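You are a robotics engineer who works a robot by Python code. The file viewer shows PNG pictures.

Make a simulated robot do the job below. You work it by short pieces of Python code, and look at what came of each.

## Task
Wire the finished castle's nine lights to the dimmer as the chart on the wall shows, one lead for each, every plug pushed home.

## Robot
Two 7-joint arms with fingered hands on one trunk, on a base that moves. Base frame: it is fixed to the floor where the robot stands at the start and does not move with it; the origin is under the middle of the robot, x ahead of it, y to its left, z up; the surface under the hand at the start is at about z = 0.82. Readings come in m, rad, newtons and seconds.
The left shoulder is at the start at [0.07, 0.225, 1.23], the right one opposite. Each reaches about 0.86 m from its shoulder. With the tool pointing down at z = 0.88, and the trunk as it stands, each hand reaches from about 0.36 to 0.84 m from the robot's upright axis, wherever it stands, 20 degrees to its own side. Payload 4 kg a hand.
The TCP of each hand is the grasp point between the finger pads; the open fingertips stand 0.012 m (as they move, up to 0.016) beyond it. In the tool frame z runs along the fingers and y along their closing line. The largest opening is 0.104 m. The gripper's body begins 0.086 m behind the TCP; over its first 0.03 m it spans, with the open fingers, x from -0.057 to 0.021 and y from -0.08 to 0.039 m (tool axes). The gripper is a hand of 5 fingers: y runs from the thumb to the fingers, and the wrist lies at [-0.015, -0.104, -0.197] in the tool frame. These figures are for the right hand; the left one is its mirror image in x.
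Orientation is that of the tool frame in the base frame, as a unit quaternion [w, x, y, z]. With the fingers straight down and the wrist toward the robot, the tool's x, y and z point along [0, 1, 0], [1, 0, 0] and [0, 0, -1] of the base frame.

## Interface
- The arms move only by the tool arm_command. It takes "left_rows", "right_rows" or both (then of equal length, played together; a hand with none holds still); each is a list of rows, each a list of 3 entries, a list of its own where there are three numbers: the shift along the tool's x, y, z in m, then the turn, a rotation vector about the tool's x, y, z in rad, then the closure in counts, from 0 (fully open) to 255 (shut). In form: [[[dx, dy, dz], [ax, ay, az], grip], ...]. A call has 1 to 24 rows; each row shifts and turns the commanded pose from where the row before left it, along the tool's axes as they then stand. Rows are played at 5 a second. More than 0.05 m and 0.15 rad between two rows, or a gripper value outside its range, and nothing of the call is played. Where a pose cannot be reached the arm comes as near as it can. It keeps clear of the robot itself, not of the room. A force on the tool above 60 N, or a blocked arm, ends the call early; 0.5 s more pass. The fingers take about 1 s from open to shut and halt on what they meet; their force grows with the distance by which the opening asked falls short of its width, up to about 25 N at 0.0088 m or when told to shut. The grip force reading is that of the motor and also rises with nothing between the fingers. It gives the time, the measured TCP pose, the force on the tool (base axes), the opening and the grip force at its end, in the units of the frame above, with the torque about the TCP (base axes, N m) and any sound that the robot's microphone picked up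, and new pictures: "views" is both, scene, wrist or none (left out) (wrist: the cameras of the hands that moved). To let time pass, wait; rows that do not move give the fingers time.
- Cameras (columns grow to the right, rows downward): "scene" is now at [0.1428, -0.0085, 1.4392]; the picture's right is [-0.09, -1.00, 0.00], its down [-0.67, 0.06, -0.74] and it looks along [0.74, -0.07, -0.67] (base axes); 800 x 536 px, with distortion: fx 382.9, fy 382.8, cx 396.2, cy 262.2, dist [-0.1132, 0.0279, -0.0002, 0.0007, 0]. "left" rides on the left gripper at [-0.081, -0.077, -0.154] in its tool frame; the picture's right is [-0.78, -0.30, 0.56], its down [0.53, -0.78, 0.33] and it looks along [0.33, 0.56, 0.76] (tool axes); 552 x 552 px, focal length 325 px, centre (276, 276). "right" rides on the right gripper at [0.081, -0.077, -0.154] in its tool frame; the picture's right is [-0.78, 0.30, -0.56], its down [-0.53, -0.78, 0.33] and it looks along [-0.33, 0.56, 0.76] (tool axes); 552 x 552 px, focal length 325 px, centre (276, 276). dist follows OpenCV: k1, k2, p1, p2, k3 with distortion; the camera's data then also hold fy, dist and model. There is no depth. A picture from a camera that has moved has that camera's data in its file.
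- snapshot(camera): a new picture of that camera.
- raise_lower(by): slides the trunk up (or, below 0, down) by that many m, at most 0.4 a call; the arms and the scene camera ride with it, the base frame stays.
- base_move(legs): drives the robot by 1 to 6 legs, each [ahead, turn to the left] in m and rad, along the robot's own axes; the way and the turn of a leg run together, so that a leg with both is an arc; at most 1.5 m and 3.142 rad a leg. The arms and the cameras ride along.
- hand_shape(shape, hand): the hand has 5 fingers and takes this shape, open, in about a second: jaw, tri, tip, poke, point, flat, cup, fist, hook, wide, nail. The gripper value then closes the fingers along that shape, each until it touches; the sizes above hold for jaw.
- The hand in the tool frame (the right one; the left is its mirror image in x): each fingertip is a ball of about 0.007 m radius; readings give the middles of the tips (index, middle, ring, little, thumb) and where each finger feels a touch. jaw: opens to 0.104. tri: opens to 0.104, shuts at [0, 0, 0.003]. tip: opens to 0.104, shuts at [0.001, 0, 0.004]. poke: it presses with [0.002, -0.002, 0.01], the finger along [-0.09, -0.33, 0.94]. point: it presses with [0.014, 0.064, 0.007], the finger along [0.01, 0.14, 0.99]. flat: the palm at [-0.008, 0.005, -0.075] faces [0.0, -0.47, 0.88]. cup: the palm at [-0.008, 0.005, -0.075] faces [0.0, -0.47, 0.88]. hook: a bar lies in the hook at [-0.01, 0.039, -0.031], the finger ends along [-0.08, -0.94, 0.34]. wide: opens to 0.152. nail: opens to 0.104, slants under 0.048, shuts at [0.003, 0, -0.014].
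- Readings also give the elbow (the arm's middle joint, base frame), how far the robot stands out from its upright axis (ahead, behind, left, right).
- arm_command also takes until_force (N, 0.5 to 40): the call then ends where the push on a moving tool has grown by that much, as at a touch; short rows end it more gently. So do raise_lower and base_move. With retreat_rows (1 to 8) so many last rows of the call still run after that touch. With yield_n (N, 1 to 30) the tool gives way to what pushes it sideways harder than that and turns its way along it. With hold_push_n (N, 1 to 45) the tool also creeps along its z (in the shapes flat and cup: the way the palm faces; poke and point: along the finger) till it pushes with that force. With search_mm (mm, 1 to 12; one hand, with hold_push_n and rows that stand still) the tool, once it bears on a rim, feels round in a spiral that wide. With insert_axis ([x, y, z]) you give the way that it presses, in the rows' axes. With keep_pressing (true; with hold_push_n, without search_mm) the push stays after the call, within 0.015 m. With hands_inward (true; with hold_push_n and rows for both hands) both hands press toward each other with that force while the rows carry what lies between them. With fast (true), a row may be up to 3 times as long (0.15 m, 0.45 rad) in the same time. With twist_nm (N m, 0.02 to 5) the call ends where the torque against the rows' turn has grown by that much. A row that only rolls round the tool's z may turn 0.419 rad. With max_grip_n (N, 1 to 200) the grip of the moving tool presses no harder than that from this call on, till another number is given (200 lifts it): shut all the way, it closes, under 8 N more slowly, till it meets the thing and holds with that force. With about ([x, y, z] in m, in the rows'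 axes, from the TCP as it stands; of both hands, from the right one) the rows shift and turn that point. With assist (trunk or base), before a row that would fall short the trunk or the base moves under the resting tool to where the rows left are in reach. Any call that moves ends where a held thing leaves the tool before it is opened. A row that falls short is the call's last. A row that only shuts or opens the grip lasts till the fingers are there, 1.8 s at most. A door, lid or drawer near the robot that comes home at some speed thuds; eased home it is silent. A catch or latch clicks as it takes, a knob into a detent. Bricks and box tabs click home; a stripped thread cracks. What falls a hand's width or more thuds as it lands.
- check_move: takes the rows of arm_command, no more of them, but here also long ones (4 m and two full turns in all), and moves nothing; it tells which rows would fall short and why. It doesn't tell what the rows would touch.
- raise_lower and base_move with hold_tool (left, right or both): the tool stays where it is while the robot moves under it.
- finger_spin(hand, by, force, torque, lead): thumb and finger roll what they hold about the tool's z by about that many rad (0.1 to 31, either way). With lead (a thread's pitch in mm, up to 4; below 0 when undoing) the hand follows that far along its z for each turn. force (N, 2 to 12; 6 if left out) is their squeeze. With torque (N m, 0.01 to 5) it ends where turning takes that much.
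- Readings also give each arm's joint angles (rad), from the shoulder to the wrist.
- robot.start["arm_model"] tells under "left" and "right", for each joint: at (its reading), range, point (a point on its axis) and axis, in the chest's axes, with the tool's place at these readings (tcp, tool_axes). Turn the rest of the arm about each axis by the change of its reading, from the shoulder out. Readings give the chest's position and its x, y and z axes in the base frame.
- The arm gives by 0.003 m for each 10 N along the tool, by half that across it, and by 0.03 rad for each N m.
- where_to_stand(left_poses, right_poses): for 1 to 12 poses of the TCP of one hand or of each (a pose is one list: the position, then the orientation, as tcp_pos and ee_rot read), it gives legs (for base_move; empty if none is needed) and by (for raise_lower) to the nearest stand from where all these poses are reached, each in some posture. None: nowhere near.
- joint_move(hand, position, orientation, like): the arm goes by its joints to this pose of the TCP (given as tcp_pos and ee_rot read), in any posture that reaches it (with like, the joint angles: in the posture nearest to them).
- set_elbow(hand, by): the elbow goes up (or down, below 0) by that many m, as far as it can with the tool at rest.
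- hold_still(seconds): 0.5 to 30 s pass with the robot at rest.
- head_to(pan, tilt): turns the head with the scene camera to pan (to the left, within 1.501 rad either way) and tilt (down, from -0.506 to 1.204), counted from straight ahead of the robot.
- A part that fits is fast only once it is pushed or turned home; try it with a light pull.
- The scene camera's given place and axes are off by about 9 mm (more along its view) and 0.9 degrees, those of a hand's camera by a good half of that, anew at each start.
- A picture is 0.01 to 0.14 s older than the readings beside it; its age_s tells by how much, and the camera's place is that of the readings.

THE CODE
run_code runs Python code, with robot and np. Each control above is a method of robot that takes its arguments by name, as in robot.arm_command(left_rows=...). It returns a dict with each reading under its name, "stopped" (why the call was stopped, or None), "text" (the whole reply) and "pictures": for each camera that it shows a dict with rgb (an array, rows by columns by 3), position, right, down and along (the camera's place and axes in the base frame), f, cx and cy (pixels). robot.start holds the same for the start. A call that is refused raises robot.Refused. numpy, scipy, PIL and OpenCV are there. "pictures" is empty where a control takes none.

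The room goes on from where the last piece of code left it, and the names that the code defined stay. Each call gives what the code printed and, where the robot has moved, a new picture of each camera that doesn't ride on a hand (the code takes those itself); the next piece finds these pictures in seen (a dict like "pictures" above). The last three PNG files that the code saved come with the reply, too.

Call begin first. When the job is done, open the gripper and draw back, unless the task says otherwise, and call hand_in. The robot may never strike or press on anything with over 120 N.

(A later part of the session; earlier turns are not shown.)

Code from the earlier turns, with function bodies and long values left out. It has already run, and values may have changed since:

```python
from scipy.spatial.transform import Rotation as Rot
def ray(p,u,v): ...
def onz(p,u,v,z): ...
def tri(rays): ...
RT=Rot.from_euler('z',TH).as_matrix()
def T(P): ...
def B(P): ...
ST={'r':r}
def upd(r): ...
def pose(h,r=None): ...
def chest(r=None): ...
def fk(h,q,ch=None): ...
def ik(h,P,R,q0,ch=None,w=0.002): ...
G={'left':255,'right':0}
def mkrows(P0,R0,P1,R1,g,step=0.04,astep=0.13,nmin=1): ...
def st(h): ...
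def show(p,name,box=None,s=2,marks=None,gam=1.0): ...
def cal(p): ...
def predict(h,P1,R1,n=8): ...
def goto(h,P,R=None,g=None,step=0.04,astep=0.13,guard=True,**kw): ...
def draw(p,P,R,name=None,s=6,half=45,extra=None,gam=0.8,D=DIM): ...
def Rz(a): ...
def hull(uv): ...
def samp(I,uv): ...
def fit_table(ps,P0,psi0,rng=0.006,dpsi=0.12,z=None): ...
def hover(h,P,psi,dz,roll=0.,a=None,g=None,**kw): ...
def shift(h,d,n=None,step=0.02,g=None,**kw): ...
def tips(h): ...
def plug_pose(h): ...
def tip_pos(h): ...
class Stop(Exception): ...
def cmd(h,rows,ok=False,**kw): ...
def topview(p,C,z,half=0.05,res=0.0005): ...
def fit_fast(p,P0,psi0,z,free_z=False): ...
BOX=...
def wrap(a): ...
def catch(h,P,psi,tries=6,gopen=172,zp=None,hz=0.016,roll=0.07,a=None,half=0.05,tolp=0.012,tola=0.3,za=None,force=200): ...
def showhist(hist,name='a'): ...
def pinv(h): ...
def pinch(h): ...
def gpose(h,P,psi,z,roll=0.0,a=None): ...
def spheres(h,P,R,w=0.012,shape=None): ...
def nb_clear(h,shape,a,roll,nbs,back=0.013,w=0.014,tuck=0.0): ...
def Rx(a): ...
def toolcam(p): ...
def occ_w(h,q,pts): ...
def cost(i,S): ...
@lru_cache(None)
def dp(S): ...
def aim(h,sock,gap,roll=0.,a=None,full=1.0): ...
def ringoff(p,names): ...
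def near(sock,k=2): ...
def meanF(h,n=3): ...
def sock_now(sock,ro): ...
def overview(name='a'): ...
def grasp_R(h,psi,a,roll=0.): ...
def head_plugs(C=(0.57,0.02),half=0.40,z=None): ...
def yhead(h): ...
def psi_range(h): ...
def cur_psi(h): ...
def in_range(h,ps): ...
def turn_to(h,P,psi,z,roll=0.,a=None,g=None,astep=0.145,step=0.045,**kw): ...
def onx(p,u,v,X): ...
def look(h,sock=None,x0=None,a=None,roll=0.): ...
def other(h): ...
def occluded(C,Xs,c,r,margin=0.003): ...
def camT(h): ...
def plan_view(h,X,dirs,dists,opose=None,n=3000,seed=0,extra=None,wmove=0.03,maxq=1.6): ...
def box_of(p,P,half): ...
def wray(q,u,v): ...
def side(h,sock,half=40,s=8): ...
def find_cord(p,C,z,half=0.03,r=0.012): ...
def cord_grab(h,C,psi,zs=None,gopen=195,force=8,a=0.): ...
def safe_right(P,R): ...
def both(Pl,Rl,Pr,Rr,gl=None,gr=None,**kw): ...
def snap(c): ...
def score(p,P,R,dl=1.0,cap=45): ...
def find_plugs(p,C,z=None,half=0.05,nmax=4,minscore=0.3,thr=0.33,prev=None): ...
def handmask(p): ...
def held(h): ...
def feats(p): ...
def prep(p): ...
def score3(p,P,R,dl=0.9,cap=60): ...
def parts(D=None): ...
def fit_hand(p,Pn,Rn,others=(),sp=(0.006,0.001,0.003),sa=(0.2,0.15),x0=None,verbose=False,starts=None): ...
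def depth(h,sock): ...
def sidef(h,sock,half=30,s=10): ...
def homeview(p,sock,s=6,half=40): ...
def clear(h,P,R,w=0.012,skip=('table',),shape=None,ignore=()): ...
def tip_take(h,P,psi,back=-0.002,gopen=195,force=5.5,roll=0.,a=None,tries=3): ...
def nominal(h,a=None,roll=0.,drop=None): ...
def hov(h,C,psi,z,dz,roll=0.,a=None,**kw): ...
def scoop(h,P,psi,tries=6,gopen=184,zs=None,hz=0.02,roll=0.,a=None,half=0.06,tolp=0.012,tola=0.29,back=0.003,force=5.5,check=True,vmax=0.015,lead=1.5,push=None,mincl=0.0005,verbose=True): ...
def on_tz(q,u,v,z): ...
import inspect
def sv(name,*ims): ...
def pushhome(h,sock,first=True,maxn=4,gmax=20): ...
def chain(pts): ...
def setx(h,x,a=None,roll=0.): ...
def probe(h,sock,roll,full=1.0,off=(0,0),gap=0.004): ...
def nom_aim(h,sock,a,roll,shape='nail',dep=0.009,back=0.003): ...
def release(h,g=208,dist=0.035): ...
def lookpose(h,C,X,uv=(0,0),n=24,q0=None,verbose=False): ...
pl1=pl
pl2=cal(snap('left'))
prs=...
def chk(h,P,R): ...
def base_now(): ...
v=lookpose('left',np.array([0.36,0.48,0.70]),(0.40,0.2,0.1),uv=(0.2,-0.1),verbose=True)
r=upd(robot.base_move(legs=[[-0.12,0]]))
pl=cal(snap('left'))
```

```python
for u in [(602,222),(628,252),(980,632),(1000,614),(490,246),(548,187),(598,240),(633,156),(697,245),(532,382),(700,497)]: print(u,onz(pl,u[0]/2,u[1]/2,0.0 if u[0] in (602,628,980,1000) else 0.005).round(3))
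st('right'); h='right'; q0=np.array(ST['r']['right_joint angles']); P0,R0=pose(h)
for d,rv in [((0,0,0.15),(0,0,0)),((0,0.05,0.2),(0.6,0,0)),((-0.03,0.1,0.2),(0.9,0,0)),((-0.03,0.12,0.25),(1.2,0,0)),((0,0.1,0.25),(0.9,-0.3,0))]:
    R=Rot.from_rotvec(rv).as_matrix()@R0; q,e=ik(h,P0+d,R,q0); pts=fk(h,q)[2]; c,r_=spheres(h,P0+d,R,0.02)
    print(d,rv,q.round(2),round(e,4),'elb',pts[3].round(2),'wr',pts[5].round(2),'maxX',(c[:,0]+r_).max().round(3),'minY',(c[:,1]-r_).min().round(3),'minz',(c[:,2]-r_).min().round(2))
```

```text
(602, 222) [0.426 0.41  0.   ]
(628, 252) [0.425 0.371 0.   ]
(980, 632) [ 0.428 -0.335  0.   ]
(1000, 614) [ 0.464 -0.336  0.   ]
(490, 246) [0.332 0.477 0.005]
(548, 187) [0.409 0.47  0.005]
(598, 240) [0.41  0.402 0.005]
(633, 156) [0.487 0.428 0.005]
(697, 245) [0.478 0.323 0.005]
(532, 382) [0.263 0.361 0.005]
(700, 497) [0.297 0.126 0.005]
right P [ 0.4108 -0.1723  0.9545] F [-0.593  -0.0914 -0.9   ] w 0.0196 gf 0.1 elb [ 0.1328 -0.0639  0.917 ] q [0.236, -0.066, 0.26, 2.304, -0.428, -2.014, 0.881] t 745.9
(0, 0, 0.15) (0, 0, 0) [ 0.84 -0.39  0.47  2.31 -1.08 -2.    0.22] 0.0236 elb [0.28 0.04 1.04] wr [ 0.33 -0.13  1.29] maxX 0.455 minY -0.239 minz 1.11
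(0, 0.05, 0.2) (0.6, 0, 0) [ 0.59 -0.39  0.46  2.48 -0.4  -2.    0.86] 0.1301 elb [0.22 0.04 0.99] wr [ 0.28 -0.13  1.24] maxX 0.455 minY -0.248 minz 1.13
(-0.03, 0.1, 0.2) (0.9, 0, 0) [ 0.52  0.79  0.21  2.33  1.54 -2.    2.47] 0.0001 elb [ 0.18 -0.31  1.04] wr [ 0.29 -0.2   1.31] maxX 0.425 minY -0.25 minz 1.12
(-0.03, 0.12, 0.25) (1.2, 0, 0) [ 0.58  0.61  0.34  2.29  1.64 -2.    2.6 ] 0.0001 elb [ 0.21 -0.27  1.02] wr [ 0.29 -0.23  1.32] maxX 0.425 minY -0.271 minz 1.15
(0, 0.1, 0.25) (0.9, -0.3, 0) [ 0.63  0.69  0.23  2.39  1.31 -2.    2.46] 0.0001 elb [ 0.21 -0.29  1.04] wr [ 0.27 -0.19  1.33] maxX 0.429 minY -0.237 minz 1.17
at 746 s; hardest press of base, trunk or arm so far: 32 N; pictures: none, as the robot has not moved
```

```python
BOX['legL']=([0.424,0.368,0],[0.466,0.412,0.8]); BOX['legR']=([0.424,-0.378,0],[0.466,-0.333,0.8]); BOX['apron']=([0.43,-0.37,0.72],[0.95,0.405,0.8])
r=upd(robot.base_move(legs=[[-0.10,0]])); print(r['stopped'],r.get('heard'),r['clock'],base_now())
upd(robot.set_elbow(hand='right',by=0.1)); st('right')
upd(robot.hand_shape(shape='nail',hand='left')); G['left']=0
Pl,Rl=gpose('left',(0.22,0.50),np.radians(-180),0.86,0,0.3)
print([ (o[0].round(2),round(o[3],4)) for o in predict('left',Pl,Rl,5)], np.degrees(cur_psi('left')), pose('left'))
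```

```text
None None 751.2 [-0.1343  0.1365  0.04  ]
right P [ 0.3114 -0.1764  0.9552] F [0.8895 0.1372 0.3   ] w 0.0196 gf 0.1 elb [ 0.0421 -0.0348  0.9221] q [0.265, -0.161, 0.318, 2.304, -0.508, -1.967, 0.778] t 752.0
[(array([-0.08,  0.62,  1.03]), np.float64(0.0001)), (array([-0.07,  0.63,  1.05]), np.float64(0.0)), (array([-0.05,  0.65,  1.07]), np.float64(0.0)), (array([-0.03,  0.65,  1.08]), np.float64(0.0)), (array([-0.01,  0.66,  1.1 ]), np.float64(0.0))] -31.06479373466304 (array([0.0923, 0.3908, 0.5475]), array([[-0.9564,  0.2917,  0.0124],
       [ 0.1364,  0.4842, -0.8643],
       [-0.2581, -0.8249, -0.5029]]))
at 753 s; hardest press of base, trunk or arm so far: 32 N; pictures: scene
```

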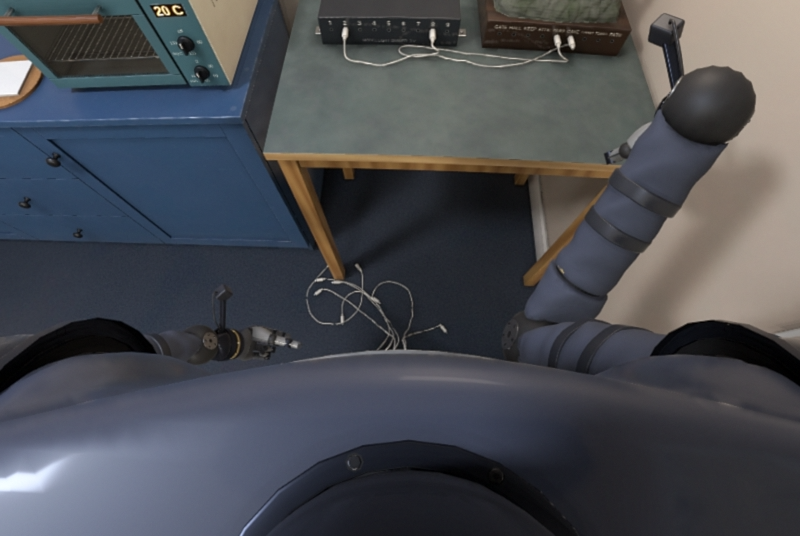

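```python
def quatB(R):
    x,y,z,w=Rot.from_matrix(RT@R).as_quat(); return [float(w),float(x),float(y),float(z)]
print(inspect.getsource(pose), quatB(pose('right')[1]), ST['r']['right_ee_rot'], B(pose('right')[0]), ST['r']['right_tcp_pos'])
for psi,roll,z in [(1.0,0,1.05),(1.3,-0.3,1.05),(1.57,-0.5,1.08),(1.2,-0.5,1.1)]:
    Pg,Rg=gpose('right',(0.32,-0.12),psi,z,roll,0.2); q,e=ik('right',Pg,Rg,np.array([0.4,0.55,-0.1,2.2,0.1,-1.5,0.8])); pts=fk('right',q)[2]; c,r_=spheres('right',Pg,Rg,0.02)
    print(psi,roll,z,q.round(2),round(e,4),'elb',pts[3].round(2),'wr',pts[5].round(2),'maxX',(c[:,0]+r_).max().round(3),'minY',(c[:,1]-r_).min().round(3))
```

```text
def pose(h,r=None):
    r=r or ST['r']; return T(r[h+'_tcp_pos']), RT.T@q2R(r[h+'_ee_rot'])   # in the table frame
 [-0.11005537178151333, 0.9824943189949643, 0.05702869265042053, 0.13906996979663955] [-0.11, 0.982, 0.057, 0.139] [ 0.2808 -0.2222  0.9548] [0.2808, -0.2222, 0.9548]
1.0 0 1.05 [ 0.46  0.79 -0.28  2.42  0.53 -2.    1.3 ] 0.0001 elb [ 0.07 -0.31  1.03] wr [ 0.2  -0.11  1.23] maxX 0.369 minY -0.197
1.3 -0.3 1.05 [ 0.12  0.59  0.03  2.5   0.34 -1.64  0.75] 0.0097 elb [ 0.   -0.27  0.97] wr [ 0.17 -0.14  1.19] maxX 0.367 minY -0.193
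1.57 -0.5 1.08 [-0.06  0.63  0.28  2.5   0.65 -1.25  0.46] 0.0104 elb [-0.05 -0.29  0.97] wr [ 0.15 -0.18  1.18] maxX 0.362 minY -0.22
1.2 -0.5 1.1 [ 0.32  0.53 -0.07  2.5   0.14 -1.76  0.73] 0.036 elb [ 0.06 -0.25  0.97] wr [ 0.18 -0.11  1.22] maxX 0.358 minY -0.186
at 753 s; hardest press of base, trunk or arm so far: 32 N; pictures: none, as the robot has not moved
```

```python
def jmove(h,P,R,like=None):
    kw={} if like is None else dict(like=[float(x) for x in like])
    return upd(robot.joint_move(hand=h,position=[float(x) for x in B(P)],orientation=quatB(R),**kw))
Pg,Rg=gpose('right',(0.32,-0.15),0.8,0.95,0,0.2); q,e=ik('right',Pg,Rg,np.array([0.3,0.5,-0.1,2.1,0.1,-1.7,1.1])); print(q.round(2),e,fk('right',q)[2][3])
r=jmove('right',Pg,Rg,q); st('right')
Pl,Rl=gpose('left',(0.24,0.50),np.radians(-100),0.86,0,0.3)
goto('left',Pl,Rl,g=184,guard=False); st('left')
t0=ST['r']['clock']; r=upd(robot.raise_lower(by=-0.35)); print(r['stopped'],r['clock']-t0); st('right')
ps=snap('scene')
```

```text
[ 0.07  0.51 -0.11  2.33  0.07 -1.83  1.14] 7.269638203452321e-06 [-0.012  -0.2451  0.9486]
right P [ 0.3208 -0.1487  0.9363] F [-0.7676 -0.9278 -0.2   ] w 0.0196 gf 0.0 elb [-0.0122 -0.2384  0.9442] q [0.072, 0.487, -0.103, 2.328, 0.044, -1.827, 1.11] t 758.3
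left P [0.2417 0.5007 0.8453] F [ 0.6997 -0.6004 -0.5   ] w 0.0288 gf 0.0 elb [-0.0749  0.6911  1.2172] q [0.401, 1.557, -1.114, 1.993, 1.307, -0.236, 0.361] t 761.4
None 4.800000000000068
right P [ 0.3219 -0.1504  0.5853] F [-0.3191 -0.5551  0.2   ] w 0.0196 gf 0.0 elb [-0.0159 -0.2377  0.5954] q [0.07, 0.485, -0.101, 2.325, 0.042, -1.822, 1.11] t 766.2
at 766 s; hardest press of base, trunk or arm so far: 32 N; pictures: scene
```

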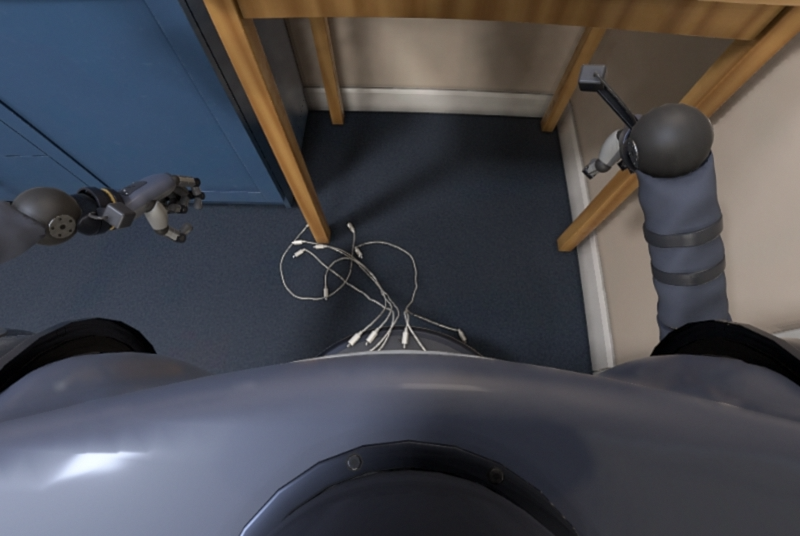

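```python
r=upd(robot.raise_lower(by=-0.30)); print(r['stopped'],r['clock']); st('right'); st('left')
ps=snap('scene'); pl=cal(snap('left'))
im,XX,YY=topview(ps,(0.33,0.22),0.005,0.33,0.0007); sv('a',(255*(im/255.)**0.7).astype(np.uint8)); sv('b',show(pl,None,s=1.6,gam=0.7))
```

```text
None 773.9
right P [ 0.3208 -0.15    0.2856] F [-0.3648 -0.2586 -0.1   ] w 0.0196 gf 0.0 elb [-0.0137 -0.2364  0.2963] q [0.072, 0.485, -0.103, 2.327, 0.044, -1.826, 1.112] t 773.9
left P [0.2418 0.5002 0.1955] F [-0.0988 -0.0152 -0.9   ] w 0.0288 gf 0.0 elb [-0.0732  0.6909  0.5699] q [0.435, 1.557, -1.15, 1.991, 1.307, -0.232, 0.361] t 773.9
at 774 s; hardest press of base, trunk or arm so far: 32 N; pictures: scene, a.png, b.png
```

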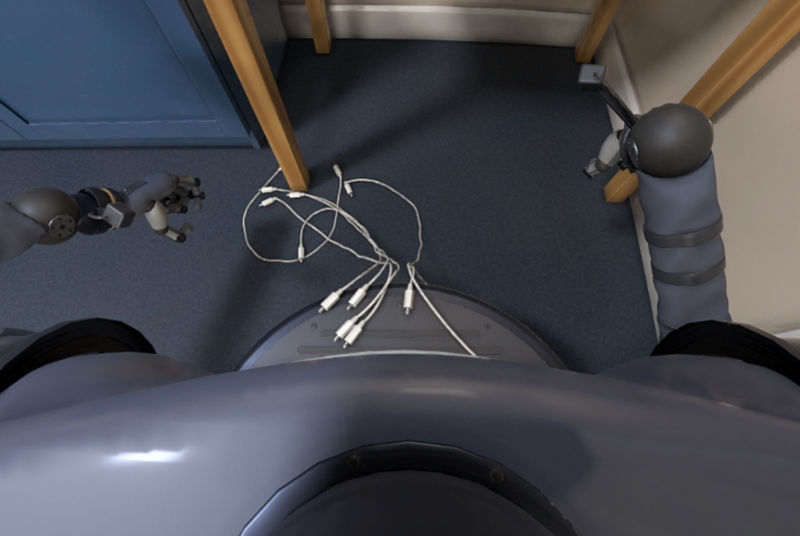

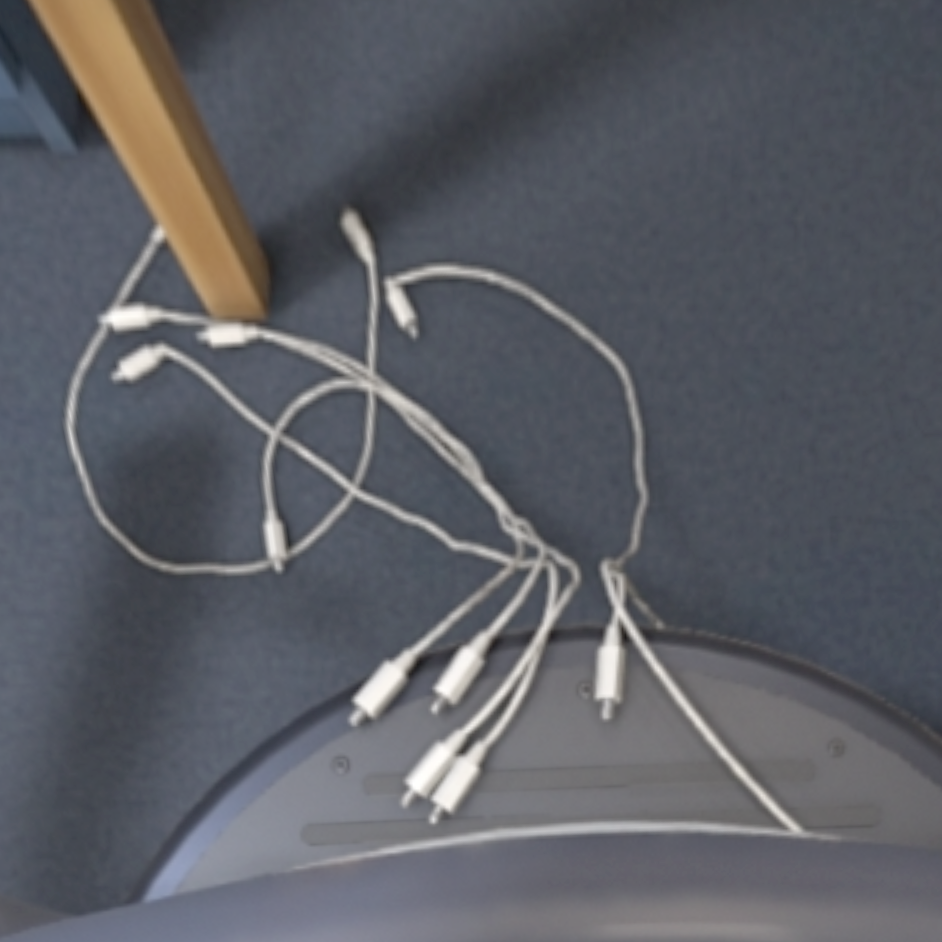

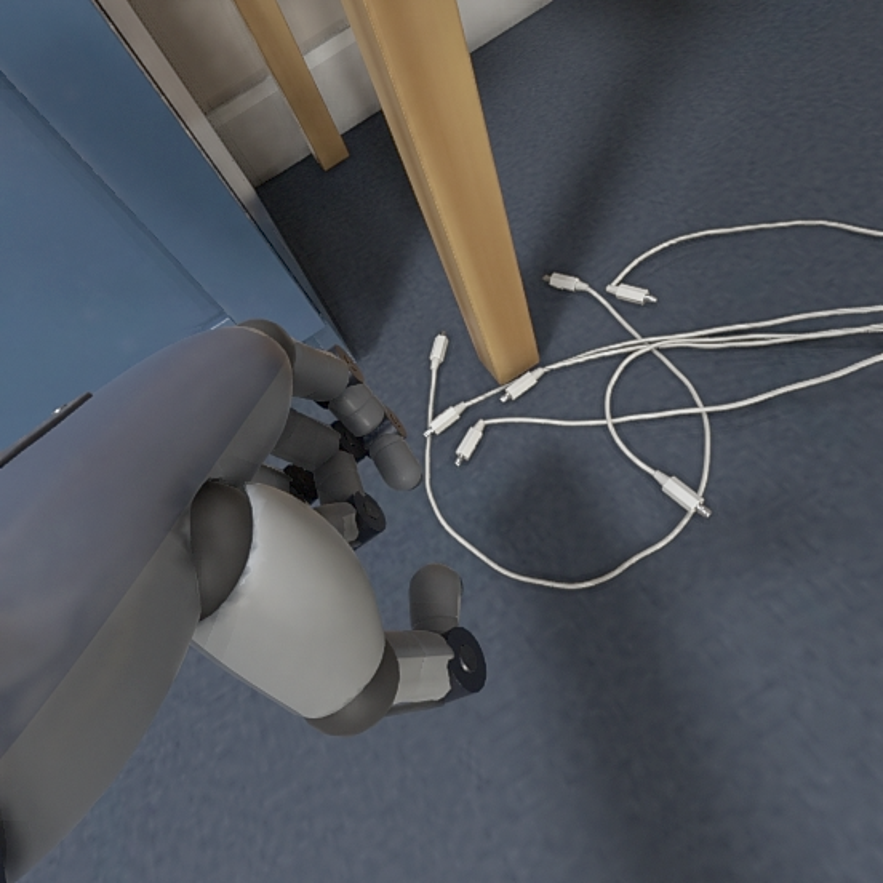

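```python
h='left'
f=find_plugs(pl,(0.27,0.36),z=0.0052,half=0.06,nmax=2); print([(x[0],np.degrees(x[1]),x[2]) for x in f])
P,psi=f[0][:2]; psi=in_range(h,psi)
Pg,Rg=gpose(h,P,psi,0.0082); print(clear(h,Pg,Rg,0.03,skip=()), [(o[0].round(2),round(o[3],4)) for o in predict(h,Pg,Rg,4)], ik(h,Pg,Rg,np.array(ST['r']['left_joint angles'])))
hov(h,P,psi,0.0082,0.05,g=184); st(h)
pl=cal(snap(h)); f=find_plugs(pl,P,z=0.0052,half=0.05,nmax=2); print([(x[0],np.degrees(x[1]),x[2]) for x in f])
sv('a',draw(pl,f[0][0],Rz(f[0][1])),show(pl,None,s=1))
```

```text
[(array([0.2648, 0.3626, 0.0052]), np.float64(-171.20535011303494), np.float64(0.8267865083658394))]
(0.0634, 'legL', 66) [(array([-0.05,  0.68,  0.5 ]), np.float64(0.0001)), (array([-0.01,  0.65,  0.44]), np.float64(0.0)), (array([0.04, 0.6 , 0.39]), np.float64(0.0)), (array([0.09, 0.53, 0.35]), np.float64(0.0))] (array([ 0.589 ,  0.5426, -1.0733,  0.8626,  1.7864, -1.2019, -1.4234]), np.float64(0.000165034337509851))
left P [0.2551 0.3773 0.0425] F [-0.0379 -0.4106  0.2   ] w 0.0288 gf 0.0 elb [0.0764 0.573  0.3813] q [0.648, 0.723, -1.194, 1.124, 1.89, -1.168, -1.299] t 779.7
[(array([0.2636, 0.3618, 0.0052]), np.float64(-170.7424189251298), np.float64(0.7174187202273693))]
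at 780 s; hardest press of base, trunk or arm so far: 32 N; pictures: scene, a.png
```

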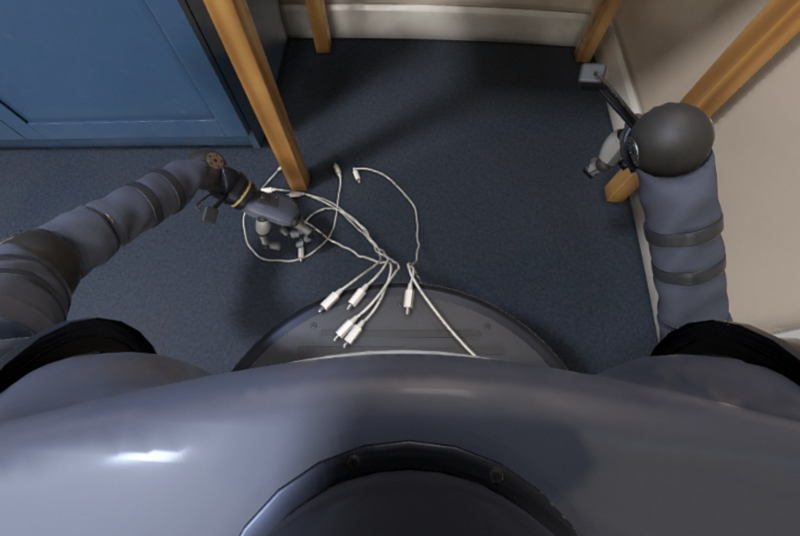

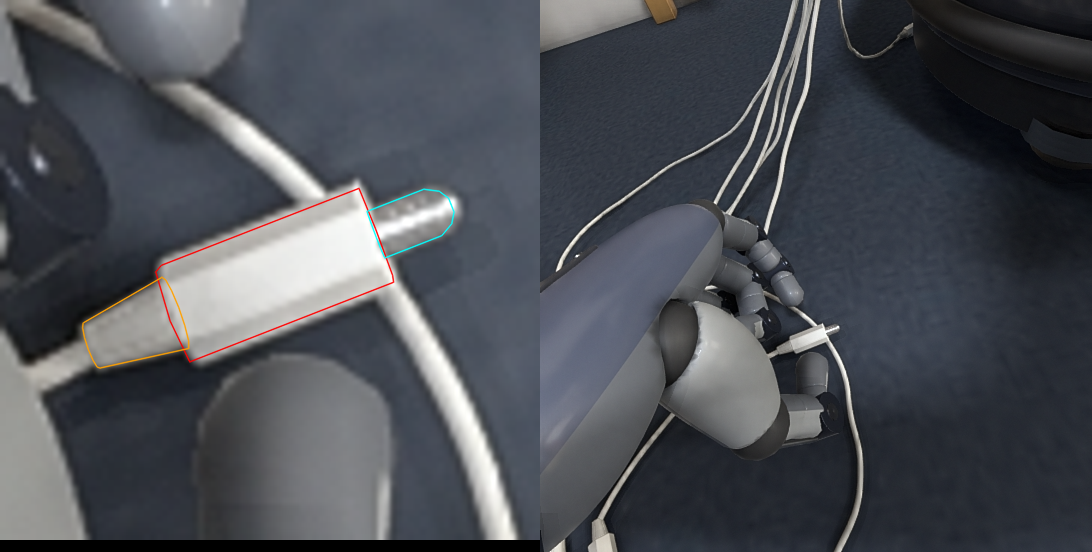

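```python
P,psi=f[0][:2]; psi=in_range(h,psi)
ok,hist=scoop(h,P,psi,zs=0.0,back=0.004,gopen=195); print(ok); st(h)
if ok:
    shift(h,[0,0,0.025],n=5); tips(h)
    p,im,ro=look(h); sv('a',im,show(p,None,s=1))
```

```text
0 779.7 [0.2631 0.3616 0.0052] -171.0 0.71 d 0.0087 ang 0.01 speed 0.0 (0.0614, 'legL', 66)
1 784.3 [0.2627 0.3623 0.0052] -171.0 0.64 d 0.0017 ang 0.0 speed 0.0002 (0.0626, 'legL', 66)
left w 0.0045 gf 5.5 idx [-0.0044  0.0071 -0.0137] th [-0.0037 -0.012  -0.0159] touch [[-0.0019, 0.0062, -0.0116], None, None, None, [-0.003, -0.007, -0.0139]] F [1.1555 0.3805 4.6   ]
pinch [0.2678 0.3614 0.0073] 785.3 787.4
True
left P [ 0.2649  0.3604 -0.0069] F [1.1555 0.3805 4.6   ] w 0.0045 gf 5.5 elb [0.0942 0.5292 0.3536] q [0.63, 0.559, -1.178, 0.862, 1.878, -1.159, -1.433] t 787.4
left w 0.004 gf 5.7 idx [-0.0039  0.0075 -0.0128] th [-0.0037 -0.012  -0.0159] touch [[-0.0038, 0.0054, -0.012], None, None, None, [-0.0024, -0.0076, -0.0136]] F [ 0.5551 -0.3191  0.2   ]
in hand [ 6.   0.6  4.1 -1.6 -0.1 -2. ] score 0.77 Pi [-0.0082 -0.0013 -0.0121]
at 789 s; hardest press of base, trunk or arm so far: 32 N; pictures: scene, a.png
```

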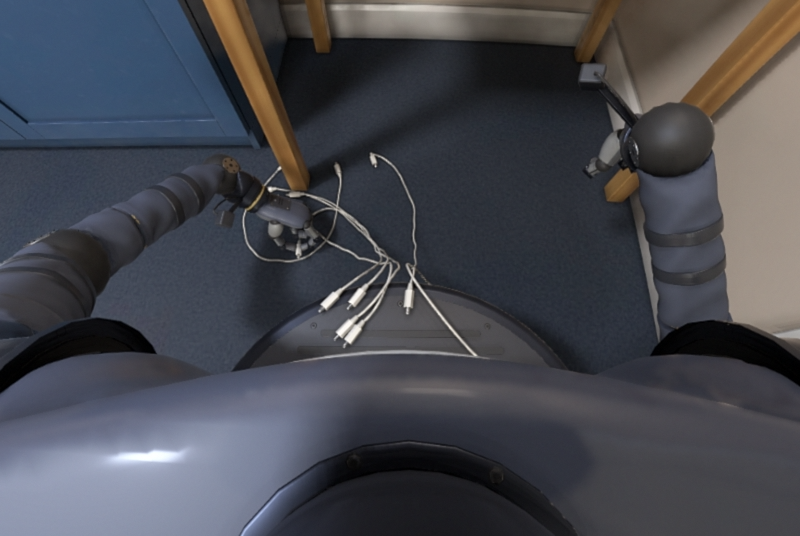

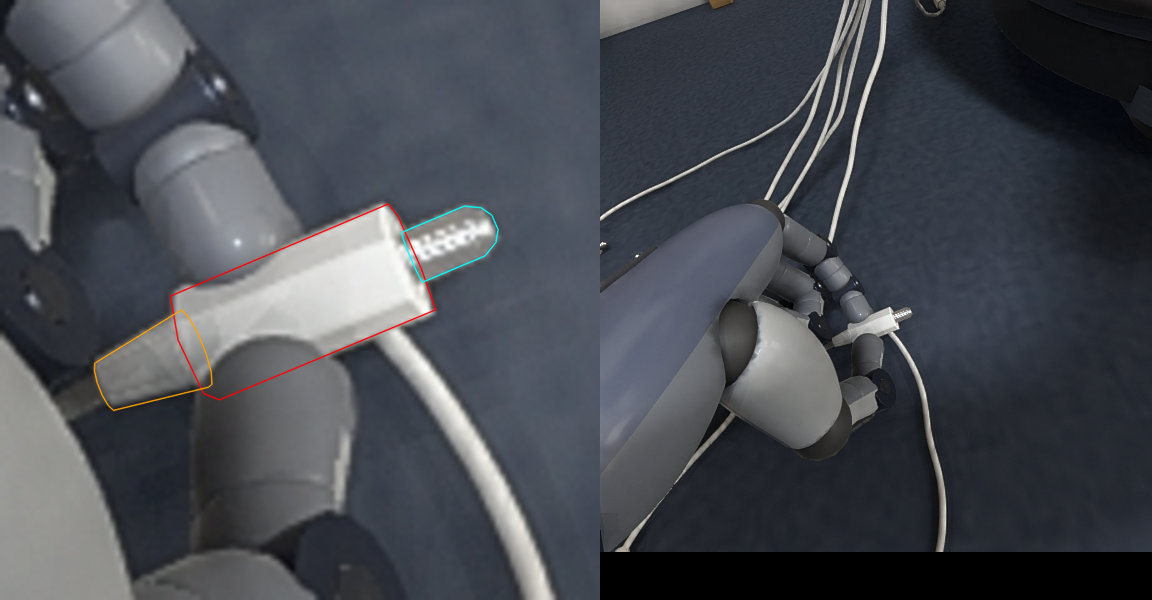

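```python
shift(h,[0,0,0.05],step=0.015); tips(h)
turn_to(h,(0.24,0.36),np.radians(-110),0.28,step=0.025,astep=0.1); tips(h); st(h)
ps=snap('scene'); sv('a',show(ps,None,(150,100,550,380),2.5,gam=0.7))
```

```text
left w 0.004 gf 5.6 idx [-0.0039  0.0075 -0.0128] th [-0.0037 -0.012  -0.0159] touch [[-0.0041, 0.0053, -0.013], None, None, None, [-0.0029, -0.0063, -0.014]] F [-0.4489  0.9426 -0.2   ]
left w 0.0037 gf 6.1 idx [-0.0039  0.0075 -0.0128] th [-0.0037 -0.012  -0.0159] touch [[-0.0031, 0.0046, -0.0131], None, None, None, [-0.0035, -0.0061, -0.0136]] F [ 0.6918  0.1067 -0.7   ]
left P [0.2391 0.3549 0.2684] F [ 0.6918  0.1067 -0.7   ] w 0.0037 gf 6.1 elb [-0.0405  0.6866  0.526 ] q [0.567, 1.398, -1.038, 2.264, 1.152, -0.572, 0.609] t 796.0
at 796 s; hardest press of base, trunk or arm so far: 32 N; pictures: scene, a.png
```

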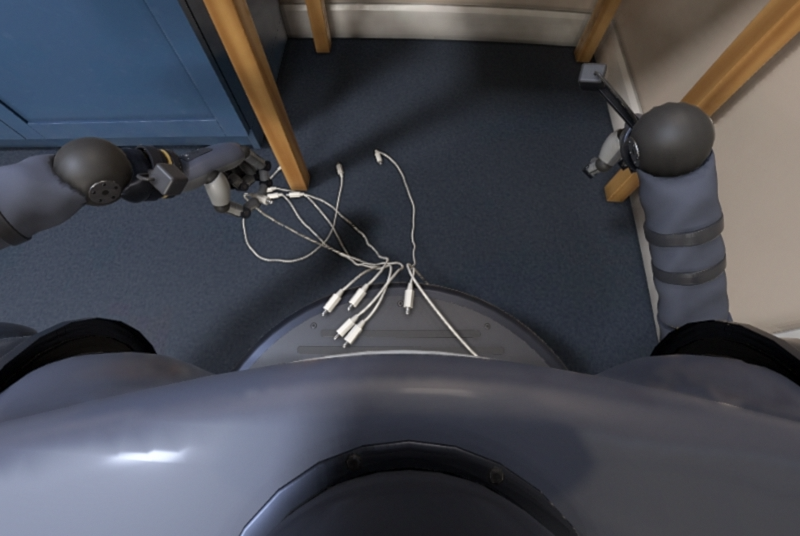

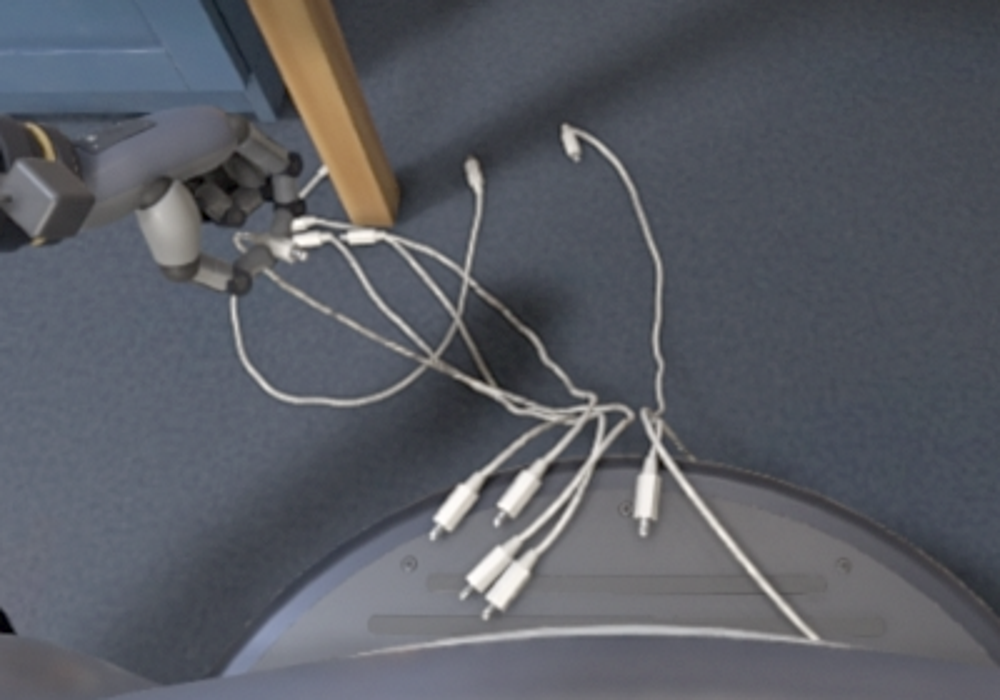

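```python
shift(h,[0,-0.08,0],step=0.03)
r=upd(robot.raise_lower(by=0.33)); print(r['stopped'],r.get('heard')); tips(h); st(h)
ps=snap('scene'); sv('a',show(ps,None,(200,130,550,380),3,gam=0.7))
```

```text
None None
left w 0.0037 gf 5.0 idx [-0.0039  0.0075 -0.0128] th [-0.003  -0.011  -0.0171] touch [[-0.0033, 0.0035, -0.0129], None, None, None, [-0.0026, -0.0068, -0.0138]] F [-0.2355 -0.441   0.1   ]
left P [0.2384 0.2751 0.5957] F [-0.2355 -0.441   0.1   ] w 0.0037 gf 5.0 elb [0.0046 0.66   0.792 ] q [0.611, 1.145, -1.068, 2.339, 0.819, -0.813, 0.941] t 805.0
at 805 s; hardest press of base, trunk or arm so far: 32 N; pictures: scene, a.png
```

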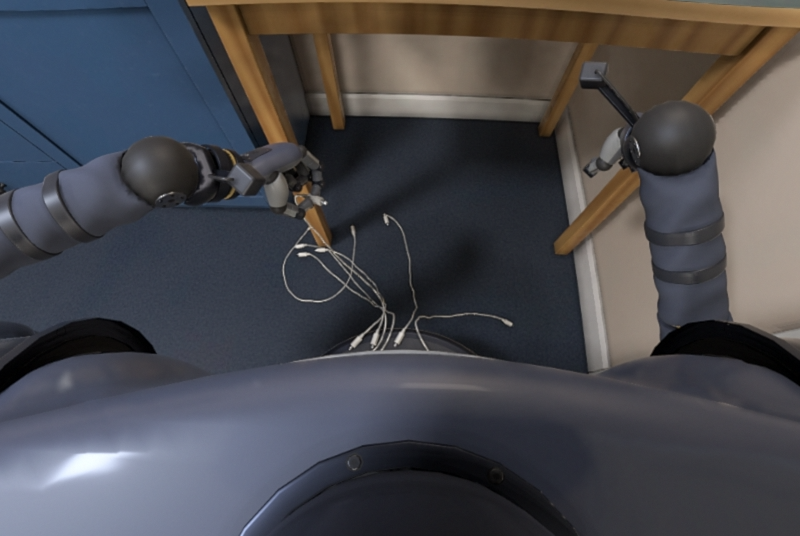

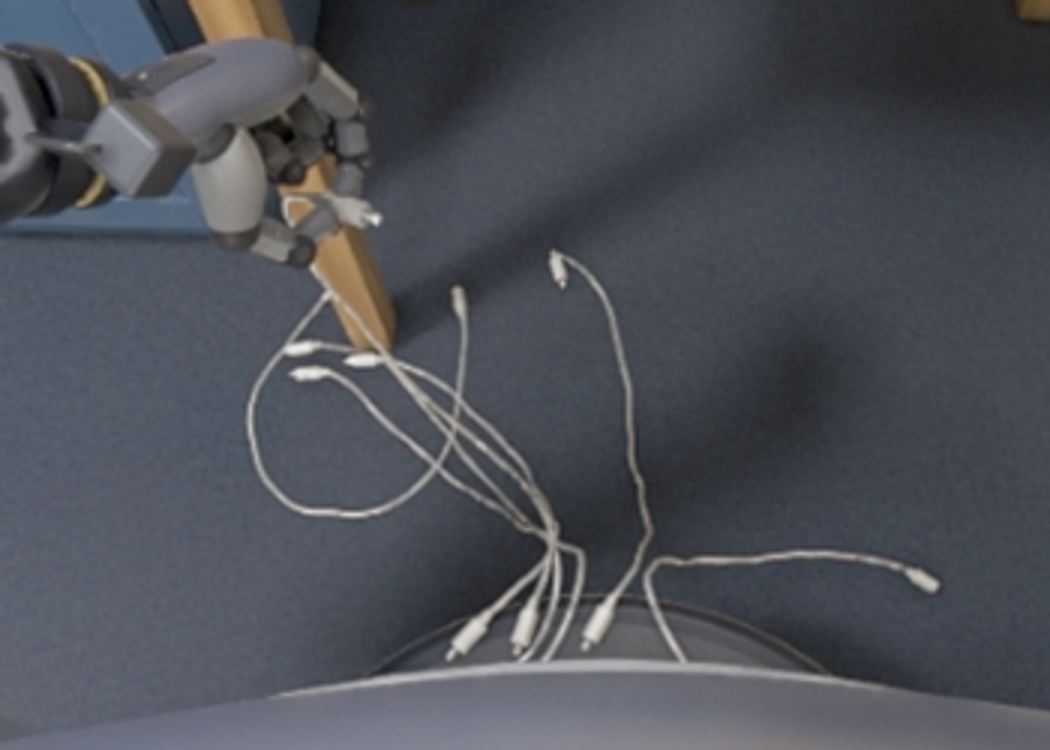

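```python
r=upd(robot.raise_lower(by=0.40)); print(r['stopped'],r.get('heard')); tips(h); st(h)
ps=snap('scene'); pl=cal(snap(h)); sv('a',show(ps,None,(200,130,550,380),3,gam=0.7)); sv('b',show(pl,None,s=1.5,gam=0.7))
```

```text
None None
left w 0.0032 gf 5.4 idx [-0.0039  0.0075 -0.0128] th [-0.0028 -0.0129 -0.0154] touch [[-0.0021, 0.003, -0.0109], None, None, None, [-0.0027, -0.0072, -0.0137]] F [-0.1067  0.6918 -0.3   ]
left P [0.2403 0.2762 0.9965] F [-0.1067  0.6918 -0.3   ] w 0.0032 gf 5.4 elb [0.0061 0.6573 1.1959] q [0.607, 1.143, -1.072, 2.33, 0.813, -0.806, 0.937] t 813.8
at 814 s; hardest press of base, trunk or arm so far: 32 N; pictures: scene, a.png, b.png
```

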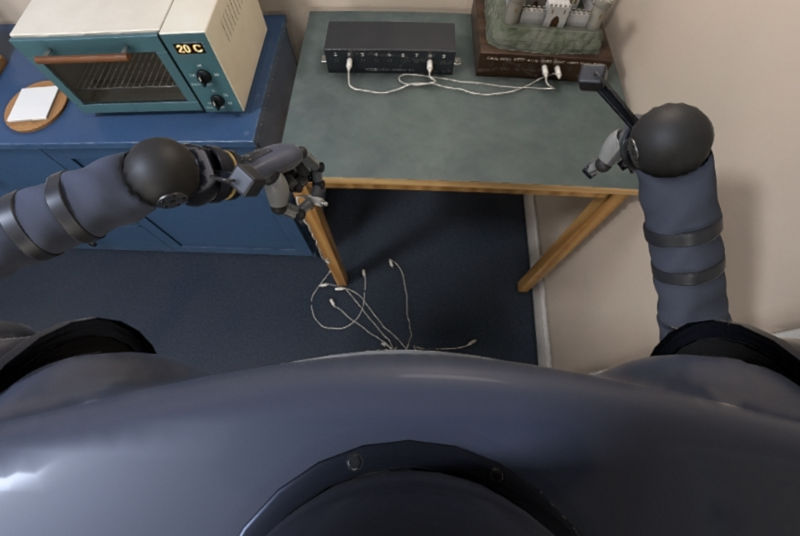

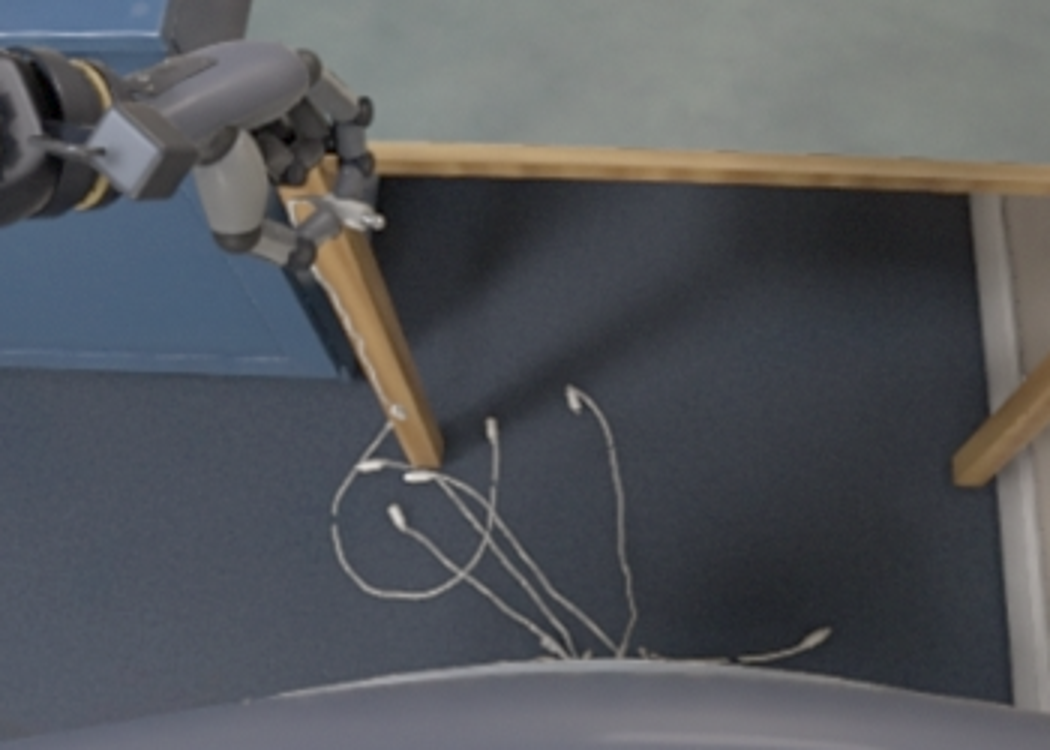

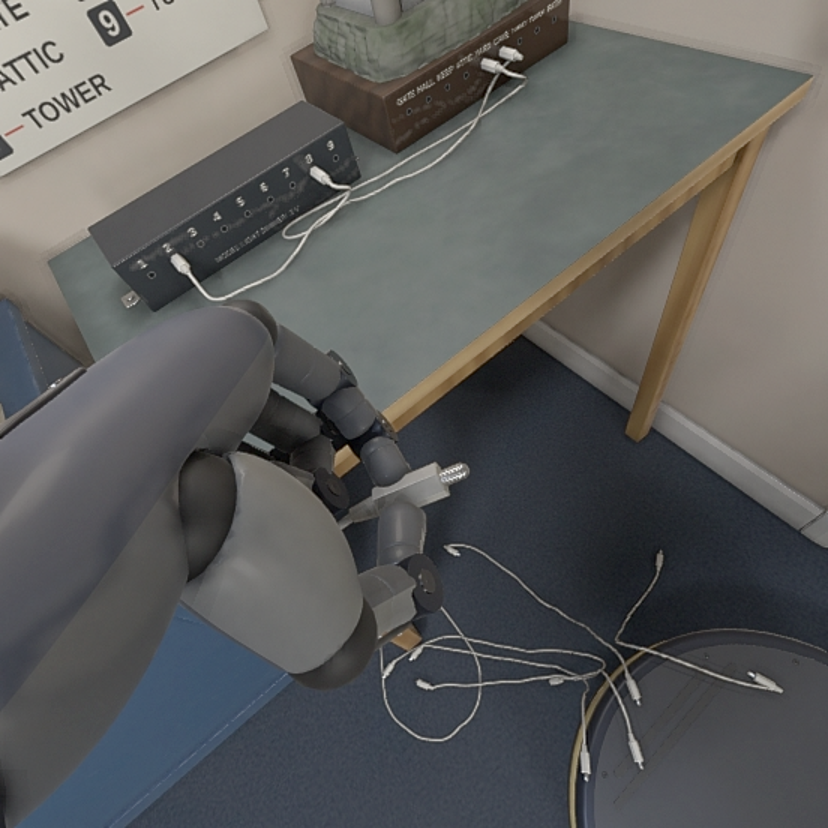

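```python
def rows_path(h,way,step=0.03,astep=0.12,g=None):
    P0,R0=pose(h); rows=[]
    for P,R in way:
        rows+=mkrows(P0,R0,P,R,G[h] if g is None else g,step,astep); P0,R0=np.array(P),R
    return rows
def pp(h,X,psi,a,roll=0.): return gpose(h,X[:2],np.radians(psi),X[2],roll,a)
def simpath(h,way,ch=None,q=None,n=3):
    q=np.array(ST['r'][h+'_joint angles']) if q is None else q; P0,R0=pose(h)
    for P,R in way:
        rv=Rot.from_matrix(R@R0.T).as_rotvec(); em=0
        for s in np.linspace(0,1,n+1)[1:]:
            q,e=ik(h,P0+(P-P0)*s,Rot.from_rotvec(rv*s).as_matrix()@R0,q,ch); em=max(em,e)
        pts=fk(h,q,ch)[2]; print(P.round(2),q.round(2),round(em,4),'elb',pts[3].round(2),'wr',pts[5].round(2)); P0,R0=P,R
    return q
print(chest()[0])
w1=[pp(h,(0.33,0.25,1.25),-80,0.9),pp(h,(0.36,0.15,1.50),-70,1.4)]
q1=simpath(h,w1)
cp,cR=chest(); ch2=(cp+[0.18,0.007,-0.0],cR)
w2=[pp(h,(0.60,-0.08,1.50),-70,1.4),pp(h,(0.60,-0.08,1.44),-70,1.35),pp(h,(0.52,-0.07,1.34),-70,1.2),pp(h,(0.52,0.08,1.17),-60,0.9),pp(h,(0.53,0.22,1.0),-30,0.6),pp(h,(0.60,0.22,0.90),0,0.4)]
q2=simpath(h,w2,ch2,q1,n=1)
```

```text
[-0.1391  0.1355  1.3161]
[0.33 0.24 1.24] [ 0.96  0.98 -0.73  2.36  1.01 -1.11  1.69] 0.0 elb [0.08 0.64 1.22] wr [0.2  0.38 1.35]
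[0.37 0.14 1.49] [ 1.45  0.45 -0.69  2.12  0.79 -1.38  2.22] 0.0 elb [0.22 0.51 1.3 ] wr [0.2  0.29 1.51]
[ 0.61 -0.09  1.49] [ 1.61 -0.16 -0.97  1.47  0.42 -1.22  2.33] 0.0 elb [0.43 0.31 1.34] wr [0.44 0.06 1.51]
[ 0.61 -0.09  1.43] [ 1.52 -0.12 -1.05  1.56  0.37 -1.22  2.36] 0.0 elb [0.43 0.33 1.31] wr [0.44 0.06 1.46]
[ 0.52 -0.08  1.33] [ 1.4  -0.08 -1.21  1.88  0.31 -1.48  2.45] 0.0 elb [0.43 0.34 1.27] wr [0.36 0.06 1.39]
[0.53 0.07 1.16] [ 1.21  0.31 -1.42  2.19  0.26 -1.63  2.47] 0.0 elb [0.4  0.46 1.21] wr [0.35 0.16 1.27]
[0.54 0.22 0.99] [ 0.98  0.43 -1.56  2.03  0.17 -1.87  2.67] 0.0 elb [0.35 0.5  1.15] wr [0.38 0.19 1.14]
[0.6  0.22 0.89] [ 0.91  0.07 -1.42  1.23  0.31 -1.88  2.77] 0.0 elb [0.36 0.38 1.11] wr [0.51 0.12 1.06]
at 814 s; hardest press of base, trunk or arm so far: 32 N; pictures: none, as the robot has not moved
```

```python
c,r_=spheres('right',*pose('right'),0.02); print('right hand box',(c-r_[:,None]).min(0).round(2),(c+r_[:,None]).max(0).round(2))
cmd(h,rows_path(h,w1,0.03,0.1)); tips(h)
r=upd(robot.base_move(legs=[[0.18,0]])); print(r['stopped'],r.get('heard'),base_now()); tips(h); st(h)
ps=snap('scene'); pr=cal(snap('right')); sv('a',show(pr,None,s=1.5,gam=0.7))
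```

```text
right hand box [ 0.16 -0.22  1.02] [ 0.36 -0.02  1.25]
left w 0.0021 gf 5.7 idx [-0.0039  0.0075 -0.0128] th [-0.0028 -0.0129 -0.0154] touch [[-0.0035, 0.0042, -0.0116], None, None, None, [-0.0026, -0.007, -0.013]] F [ 0.3117 -0.0531 -0.3   ]
None None [0.0434 0.1428 0.04  ]
left w 0.0021 gf 5.5 idx [-0.0039  0.0075 -0.0128] th [-0.0028 -0.0129 -0.0154] touch [[-0.0028, 0.0039, -0.011], None, None, None, [-0.003, -0.0071, -0.0126]] F [-1.2391 -0.4946  0.    ]
left P [0.5409 0.1449 1.4957] F [-1.2391 -0.4946  0.    ] w 0.0021 gf 5.5 elb [0.4034 0.5122 1.2959] q [1.457, 0.45, -0.682, 2.121, 0.792, -1.389, 2.225] t 823.6
at 824 s; hardest press of base, trunk or arm so far: 32 N; pictures: scene, a.png
```

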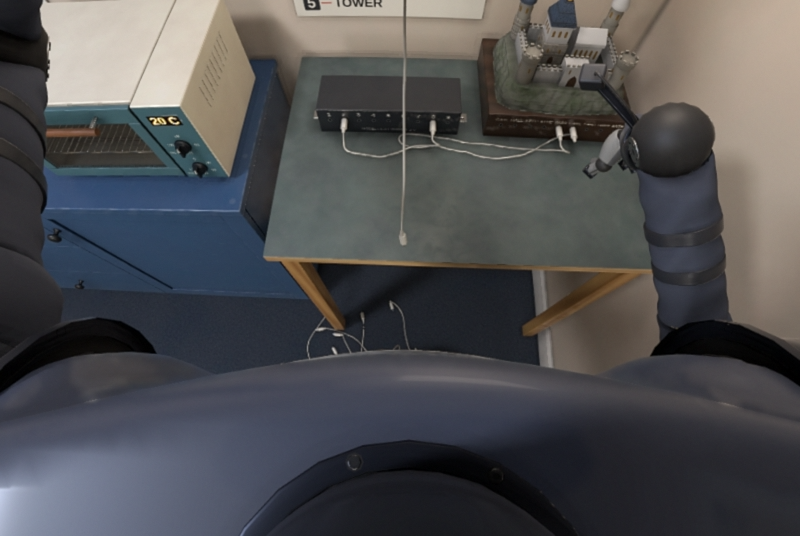

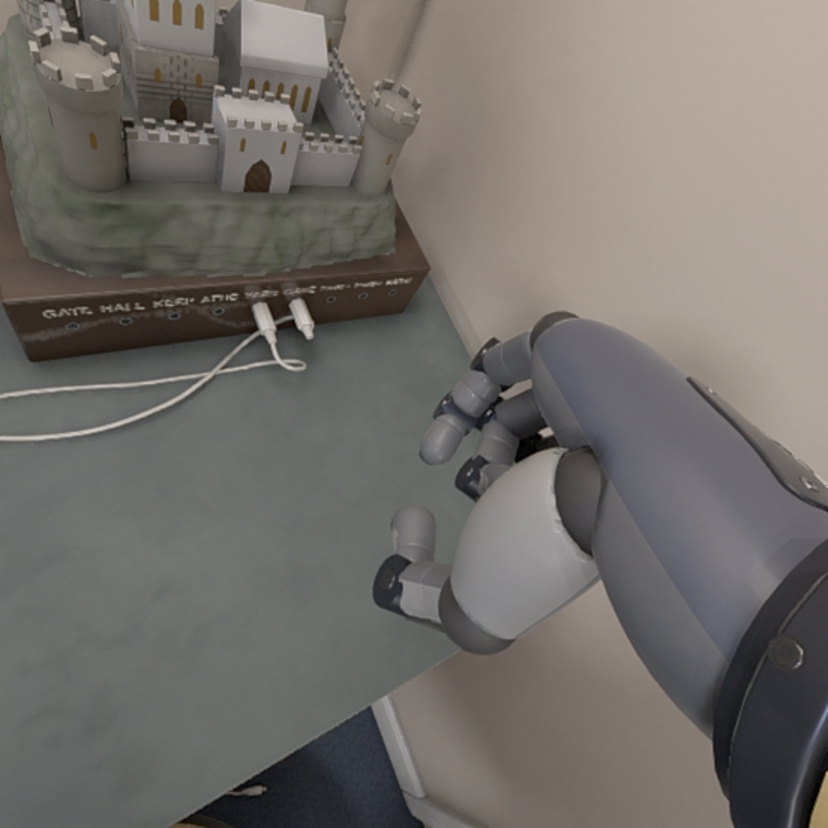

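```python
cmd(h,rows_path(h,[pp(h,(0.60,0.03,1.49),-70,1.4)],0.012,0.1))
ims=[]
for k in range(3):
    ps=snap('scene'); ims.append(show(ps,None,(380,100,540,300),2.5)); upd(robot.hold_still(seconds=0.5))
sv('a',*ims)
```

```text
at 832 s; hardest press of base, trunk or arm so far: 32 N; pictures: scene, a.png
```

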